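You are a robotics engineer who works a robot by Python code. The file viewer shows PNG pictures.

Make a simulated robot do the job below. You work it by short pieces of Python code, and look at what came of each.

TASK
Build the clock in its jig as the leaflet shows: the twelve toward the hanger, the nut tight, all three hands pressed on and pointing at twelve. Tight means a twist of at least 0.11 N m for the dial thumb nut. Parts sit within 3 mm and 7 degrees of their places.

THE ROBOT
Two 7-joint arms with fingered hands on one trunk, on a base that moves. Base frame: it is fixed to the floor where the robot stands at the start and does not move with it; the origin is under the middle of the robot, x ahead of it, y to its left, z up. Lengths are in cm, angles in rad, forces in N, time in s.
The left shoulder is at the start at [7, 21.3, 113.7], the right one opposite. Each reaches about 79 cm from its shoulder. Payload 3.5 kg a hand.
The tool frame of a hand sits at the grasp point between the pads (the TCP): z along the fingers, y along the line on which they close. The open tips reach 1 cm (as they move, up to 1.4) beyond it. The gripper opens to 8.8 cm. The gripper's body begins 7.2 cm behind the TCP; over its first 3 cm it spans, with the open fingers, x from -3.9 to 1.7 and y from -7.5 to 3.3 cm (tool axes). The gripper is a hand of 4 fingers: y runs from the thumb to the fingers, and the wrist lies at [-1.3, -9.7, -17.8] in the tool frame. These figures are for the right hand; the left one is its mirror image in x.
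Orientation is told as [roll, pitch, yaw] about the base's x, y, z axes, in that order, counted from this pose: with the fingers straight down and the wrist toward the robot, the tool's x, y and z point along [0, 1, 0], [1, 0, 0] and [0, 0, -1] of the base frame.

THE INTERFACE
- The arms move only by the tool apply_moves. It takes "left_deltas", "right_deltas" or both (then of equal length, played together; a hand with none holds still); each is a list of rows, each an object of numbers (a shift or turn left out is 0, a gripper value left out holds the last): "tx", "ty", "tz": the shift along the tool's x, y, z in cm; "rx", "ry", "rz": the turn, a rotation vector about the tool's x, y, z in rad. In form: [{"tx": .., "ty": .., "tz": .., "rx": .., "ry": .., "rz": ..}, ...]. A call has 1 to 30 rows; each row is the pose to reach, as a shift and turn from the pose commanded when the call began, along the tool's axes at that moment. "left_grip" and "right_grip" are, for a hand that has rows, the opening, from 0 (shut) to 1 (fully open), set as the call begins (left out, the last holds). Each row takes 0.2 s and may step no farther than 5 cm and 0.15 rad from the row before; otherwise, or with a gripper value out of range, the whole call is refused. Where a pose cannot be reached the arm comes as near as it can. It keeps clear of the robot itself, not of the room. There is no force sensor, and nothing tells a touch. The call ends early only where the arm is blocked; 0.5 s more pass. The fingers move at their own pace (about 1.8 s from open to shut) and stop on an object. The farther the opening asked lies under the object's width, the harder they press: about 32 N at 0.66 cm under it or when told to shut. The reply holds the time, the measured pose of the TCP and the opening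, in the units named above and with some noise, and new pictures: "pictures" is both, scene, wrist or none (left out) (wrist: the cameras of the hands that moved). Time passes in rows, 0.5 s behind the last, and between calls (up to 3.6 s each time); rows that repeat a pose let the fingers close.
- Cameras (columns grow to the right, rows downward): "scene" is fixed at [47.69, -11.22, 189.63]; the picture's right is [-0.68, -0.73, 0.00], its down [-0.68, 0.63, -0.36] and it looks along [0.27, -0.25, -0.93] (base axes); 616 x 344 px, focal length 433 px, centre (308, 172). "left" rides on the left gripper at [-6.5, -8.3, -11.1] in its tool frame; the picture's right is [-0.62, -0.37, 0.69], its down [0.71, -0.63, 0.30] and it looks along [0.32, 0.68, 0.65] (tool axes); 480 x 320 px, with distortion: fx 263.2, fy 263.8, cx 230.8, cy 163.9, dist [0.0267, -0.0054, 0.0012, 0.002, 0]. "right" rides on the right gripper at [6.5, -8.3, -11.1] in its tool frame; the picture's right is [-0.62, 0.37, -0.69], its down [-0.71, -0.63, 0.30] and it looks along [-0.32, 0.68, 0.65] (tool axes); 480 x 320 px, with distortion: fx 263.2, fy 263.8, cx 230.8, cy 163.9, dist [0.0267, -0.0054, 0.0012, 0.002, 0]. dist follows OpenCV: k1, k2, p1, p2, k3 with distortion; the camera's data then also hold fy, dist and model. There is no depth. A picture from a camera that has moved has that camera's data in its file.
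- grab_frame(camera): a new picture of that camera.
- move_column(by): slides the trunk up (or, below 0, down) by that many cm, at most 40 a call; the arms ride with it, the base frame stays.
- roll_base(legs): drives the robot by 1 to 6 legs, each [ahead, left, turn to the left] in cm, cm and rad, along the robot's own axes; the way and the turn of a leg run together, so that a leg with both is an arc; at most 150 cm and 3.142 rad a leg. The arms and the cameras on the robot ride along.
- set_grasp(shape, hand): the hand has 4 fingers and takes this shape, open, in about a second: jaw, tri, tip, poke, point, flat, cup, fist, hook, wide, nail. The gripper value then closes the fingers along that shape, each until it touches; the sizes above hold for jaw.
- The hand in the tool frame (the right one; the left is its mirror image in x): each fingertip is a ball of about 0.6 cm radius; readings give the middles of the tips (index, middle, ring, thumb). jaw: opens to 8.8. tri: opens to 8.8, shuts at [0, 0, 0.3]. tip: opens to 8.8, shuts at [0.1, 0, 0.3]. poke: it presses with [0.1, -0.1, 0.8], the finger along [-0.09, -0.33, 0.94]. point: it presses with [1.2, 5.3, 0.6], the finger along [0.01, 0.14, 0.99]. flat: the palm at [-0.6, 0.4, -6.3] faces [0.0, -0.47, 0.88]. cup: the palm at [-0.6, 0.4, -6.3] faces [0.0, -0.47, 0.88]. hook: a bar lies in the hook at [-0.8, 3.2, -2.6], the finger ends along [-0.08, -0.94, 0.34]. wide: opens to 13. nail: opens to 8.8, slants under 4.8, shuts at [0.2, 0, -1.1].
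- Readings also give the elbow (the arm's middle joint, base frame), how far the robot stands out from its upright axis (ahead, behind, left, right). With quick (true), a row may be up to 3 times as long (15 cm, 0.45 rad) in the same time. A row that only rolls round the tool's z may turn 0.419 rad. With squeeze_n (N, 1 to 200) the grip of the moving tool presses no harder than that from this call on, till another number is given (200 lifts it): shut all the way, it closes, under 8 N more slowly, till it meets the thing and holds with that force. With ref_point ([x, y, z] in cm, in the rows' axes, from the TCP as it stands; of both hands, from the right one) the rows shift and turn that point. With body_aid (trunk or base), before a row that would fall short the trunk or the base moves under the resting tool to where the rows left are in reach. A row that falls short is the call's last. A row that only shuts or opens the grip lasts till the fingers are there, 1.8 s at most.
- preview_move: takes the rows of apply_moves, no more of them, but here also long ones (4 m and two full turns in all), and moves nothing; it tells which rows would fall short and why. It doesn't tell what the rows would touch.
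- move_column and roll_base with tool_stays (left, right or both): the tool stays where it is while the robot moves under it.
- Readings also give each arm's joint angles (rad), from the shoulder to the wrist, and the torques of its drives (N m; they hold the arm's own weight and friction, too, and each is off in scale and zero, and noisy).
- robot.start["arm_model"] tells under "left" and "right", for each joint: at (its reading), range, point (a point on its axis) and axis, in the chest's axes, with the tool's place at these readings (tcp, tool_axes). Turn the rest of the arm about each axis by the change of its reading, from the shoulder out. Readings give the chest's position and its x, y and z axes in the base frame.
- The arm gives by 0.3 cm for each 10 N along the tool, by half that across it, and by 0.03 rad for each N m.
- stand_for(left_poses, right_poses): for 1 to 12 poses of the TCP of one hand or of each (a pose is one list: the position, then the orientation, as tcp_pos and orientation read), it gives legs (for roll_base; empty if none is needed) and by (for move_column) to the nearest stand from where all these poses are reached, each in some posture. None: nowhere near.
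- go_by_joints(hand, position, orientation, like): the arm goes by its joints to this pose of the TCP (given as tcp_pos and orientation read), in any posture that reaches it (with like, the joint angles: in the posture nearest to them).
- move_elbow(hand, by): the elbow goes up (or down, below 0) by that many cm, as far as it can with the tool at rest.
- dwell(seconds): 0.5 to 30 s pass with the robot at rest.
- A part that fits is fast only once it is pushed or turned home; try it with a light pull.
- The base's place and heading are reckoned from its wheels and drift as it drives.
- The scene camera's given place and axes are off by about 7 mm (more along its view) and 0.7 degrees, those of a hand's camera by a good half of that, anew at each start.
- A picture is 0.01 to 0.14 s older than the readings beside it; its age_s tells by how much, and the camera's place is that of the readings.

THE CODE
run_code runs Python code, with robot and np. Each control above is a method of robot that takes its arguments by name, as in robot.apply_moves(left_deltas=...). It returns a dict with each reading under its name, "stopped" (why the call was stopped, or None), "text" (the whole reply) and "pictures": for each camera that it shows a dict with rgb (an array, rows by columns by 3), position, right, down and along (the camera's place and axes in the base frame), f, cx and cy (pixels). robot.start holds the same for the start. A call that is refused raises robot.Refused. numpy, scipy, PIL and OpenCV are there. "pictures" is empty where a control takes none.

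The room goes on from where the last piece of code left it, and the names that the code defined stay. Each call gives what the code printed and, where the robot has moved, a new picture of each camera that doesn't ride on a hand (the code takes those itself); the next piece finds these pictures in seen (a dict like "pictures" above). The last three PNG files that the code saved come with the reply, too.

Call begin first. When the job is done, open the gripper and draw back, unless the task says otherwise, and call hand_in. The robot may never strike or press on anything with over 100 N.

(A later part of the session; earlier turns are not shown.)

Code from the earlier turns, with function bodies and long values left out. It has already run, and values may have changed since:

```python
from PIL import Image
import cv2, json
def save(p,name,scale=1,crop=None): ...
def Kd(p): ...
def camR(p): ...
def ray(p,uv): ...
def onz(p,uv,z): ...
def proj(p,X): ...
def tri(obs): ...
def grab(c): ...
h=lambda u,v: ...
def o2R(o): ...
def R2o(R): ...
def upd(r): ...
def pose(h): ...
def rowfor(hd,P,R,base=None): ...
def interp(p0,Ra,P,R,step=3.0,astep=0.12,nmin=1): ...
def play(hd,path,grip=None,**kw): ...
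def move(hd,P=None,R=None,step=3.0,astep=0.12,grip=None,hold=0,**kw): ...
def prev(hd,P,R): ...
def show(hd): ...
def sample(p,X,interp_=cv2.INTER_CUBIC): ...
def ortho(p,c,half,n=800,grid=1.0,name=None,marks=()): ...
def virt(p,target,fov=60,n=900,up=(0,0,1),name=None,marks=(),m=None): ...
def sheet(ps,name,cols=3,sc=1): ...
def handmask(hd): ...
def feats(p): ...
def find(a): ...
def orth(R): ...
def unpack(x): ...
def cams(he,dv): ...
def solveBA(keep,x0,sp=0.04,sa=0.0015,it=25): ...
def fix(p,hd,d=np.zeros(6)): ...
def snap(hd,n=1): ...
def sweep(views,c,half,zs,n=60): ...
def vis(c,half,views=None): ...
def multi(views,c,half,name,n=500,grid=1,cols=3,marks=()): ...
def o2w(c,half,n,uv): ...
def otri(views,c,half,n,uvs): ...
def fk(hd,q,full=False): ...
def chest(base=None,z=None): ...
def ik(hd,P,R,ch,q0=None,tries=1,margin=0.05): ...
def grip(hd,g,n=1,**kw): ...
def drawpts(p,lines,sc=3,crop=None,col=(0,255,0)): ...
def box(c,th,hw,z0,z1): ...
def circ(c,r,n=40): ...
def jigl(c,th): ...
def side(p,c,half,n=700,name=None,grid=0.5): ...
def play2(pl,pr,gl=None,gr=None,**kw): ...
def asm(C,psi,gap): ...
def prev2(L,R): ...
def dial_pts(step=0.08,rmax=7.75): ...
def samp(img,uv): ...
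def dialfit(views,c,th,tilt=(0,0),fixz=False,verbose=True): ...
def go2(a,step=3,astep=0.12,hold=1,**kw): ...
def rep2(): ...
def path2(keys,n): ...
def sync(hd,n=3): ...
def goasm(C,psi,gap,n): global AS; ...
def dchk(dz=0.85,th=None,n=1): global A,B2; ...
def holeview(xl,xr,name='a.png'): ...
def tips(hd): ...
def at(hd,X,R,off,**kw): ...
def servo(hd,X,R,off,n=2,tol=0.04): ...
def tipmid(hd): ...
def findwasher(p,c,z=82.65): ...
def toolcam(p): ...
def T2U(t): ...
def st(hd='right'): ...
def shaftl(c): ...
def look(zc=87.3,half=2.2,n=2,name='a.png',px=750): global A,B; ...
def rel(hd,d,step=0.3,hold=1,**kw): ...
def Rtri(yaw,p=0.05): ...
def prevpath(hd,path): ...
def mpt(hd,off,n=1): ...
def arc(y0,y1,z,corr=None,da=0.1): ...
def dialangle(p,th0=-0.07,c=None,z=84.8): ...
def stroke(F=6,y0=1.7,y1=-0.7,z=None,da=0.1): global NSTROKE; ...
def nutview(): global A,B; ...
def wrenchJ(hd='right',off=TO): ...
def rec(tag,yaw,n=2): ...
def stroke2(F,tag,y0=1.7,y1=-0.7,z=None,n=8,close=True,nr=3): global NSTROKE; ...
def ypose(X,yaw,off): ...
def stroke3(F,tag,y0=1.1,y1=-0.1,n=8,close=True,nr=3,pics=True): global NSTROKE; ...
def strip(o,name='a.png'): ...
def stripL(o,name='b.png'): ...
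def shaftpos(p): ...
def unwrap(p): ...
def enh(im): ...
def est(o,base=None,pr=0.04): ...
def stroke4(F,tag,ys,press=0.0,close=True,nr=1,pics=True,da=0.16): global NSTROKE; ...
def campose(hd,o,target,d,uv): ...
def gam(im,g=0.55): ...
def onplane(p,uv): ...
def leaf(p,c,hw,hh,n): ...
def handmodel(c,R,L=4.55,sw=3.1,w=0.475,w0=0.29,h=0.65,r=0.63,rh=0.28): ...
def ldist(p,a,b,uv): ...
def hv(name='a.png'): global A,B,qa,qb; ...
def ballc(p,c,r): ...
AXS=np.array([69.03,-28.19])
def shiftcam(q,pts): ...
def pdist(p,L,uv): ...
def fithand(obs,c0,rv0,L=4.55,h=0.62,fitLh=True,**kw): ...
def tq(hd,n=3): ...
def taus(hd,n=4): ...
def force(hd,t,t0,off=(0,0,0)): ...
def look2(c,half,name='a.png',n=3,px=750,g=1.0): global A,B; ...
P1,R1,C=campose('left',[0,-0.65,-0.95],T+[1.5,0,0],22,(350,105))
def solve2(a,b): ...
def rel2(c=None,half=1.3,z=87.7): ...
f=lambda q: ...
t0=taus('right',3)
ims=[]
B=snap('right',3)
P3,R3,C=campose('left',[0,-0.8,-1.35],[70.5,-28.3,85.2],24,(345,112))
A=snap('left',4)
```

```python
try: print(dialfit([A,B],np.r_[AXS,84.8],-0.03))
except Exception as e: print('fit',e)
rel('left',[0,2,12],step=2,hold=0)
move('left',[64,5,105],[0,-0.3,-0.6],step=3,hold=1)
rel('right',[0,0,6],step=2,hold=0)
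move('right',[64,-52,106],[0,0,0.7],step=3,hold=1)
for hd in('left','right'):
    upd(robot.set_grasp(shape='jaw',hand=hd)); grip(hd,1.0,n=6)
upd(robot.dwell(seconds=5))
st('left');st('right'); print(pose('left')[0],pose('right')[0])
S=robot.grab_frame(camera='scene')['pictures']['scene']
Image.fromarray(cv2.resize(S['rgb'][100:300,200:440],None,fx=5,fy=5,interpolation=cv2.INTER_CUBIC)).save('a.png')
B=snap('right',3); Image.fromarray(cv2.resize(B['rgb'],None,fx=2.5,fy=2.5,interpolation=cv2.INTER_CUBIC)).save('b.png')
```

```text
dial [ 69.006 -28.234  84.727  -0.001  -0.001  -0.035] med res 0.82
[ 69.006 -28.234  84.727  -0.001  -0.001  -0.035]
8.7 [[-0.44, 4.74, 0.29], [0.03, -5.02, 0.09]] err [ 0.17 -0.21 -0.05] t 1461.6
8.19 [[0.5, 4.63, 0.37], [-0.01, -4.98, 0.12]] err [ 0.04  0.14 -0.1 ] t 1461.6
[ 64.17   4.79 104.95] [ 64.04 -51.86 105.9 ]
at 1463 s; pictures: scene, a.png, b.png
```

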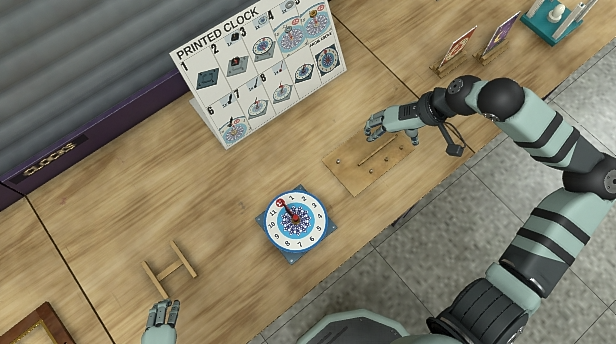

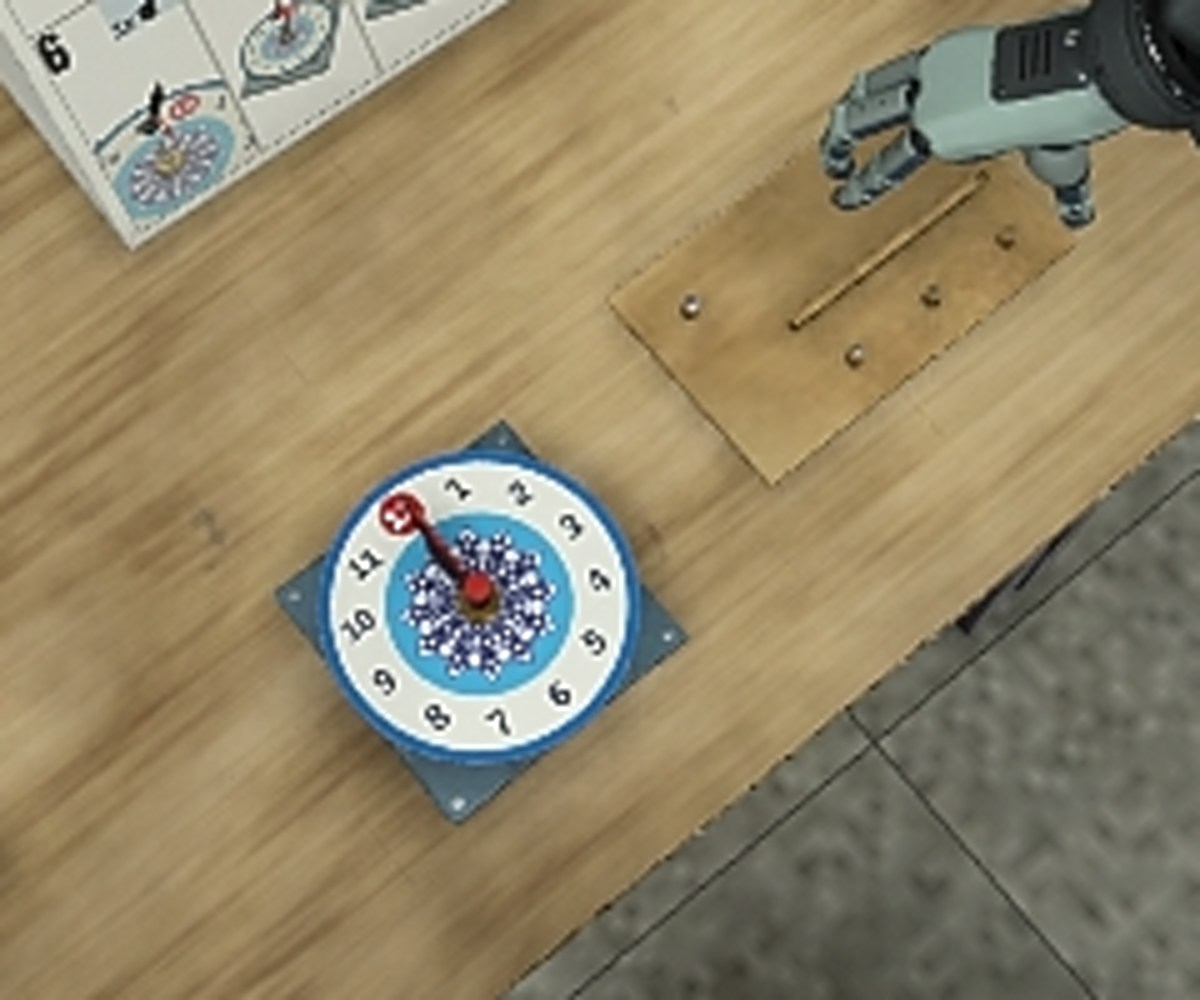

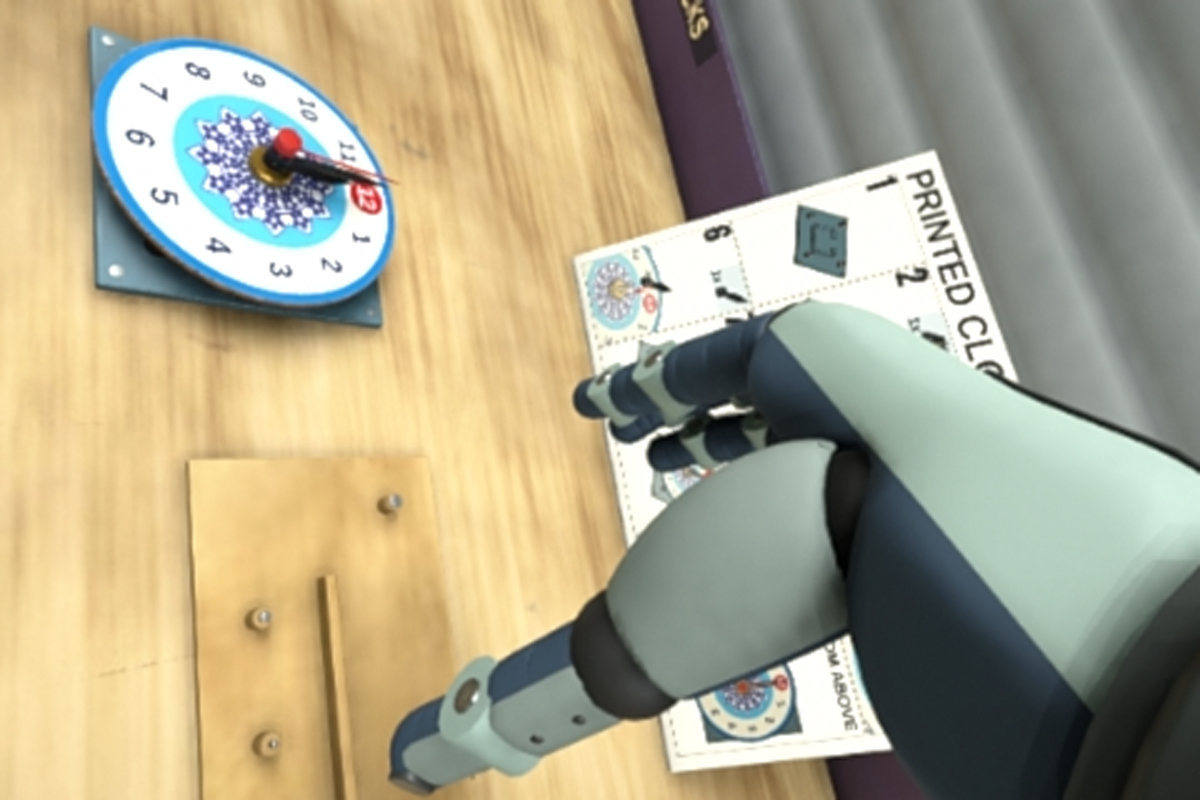

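Request:
hand_in()

```text
Handed in.
```

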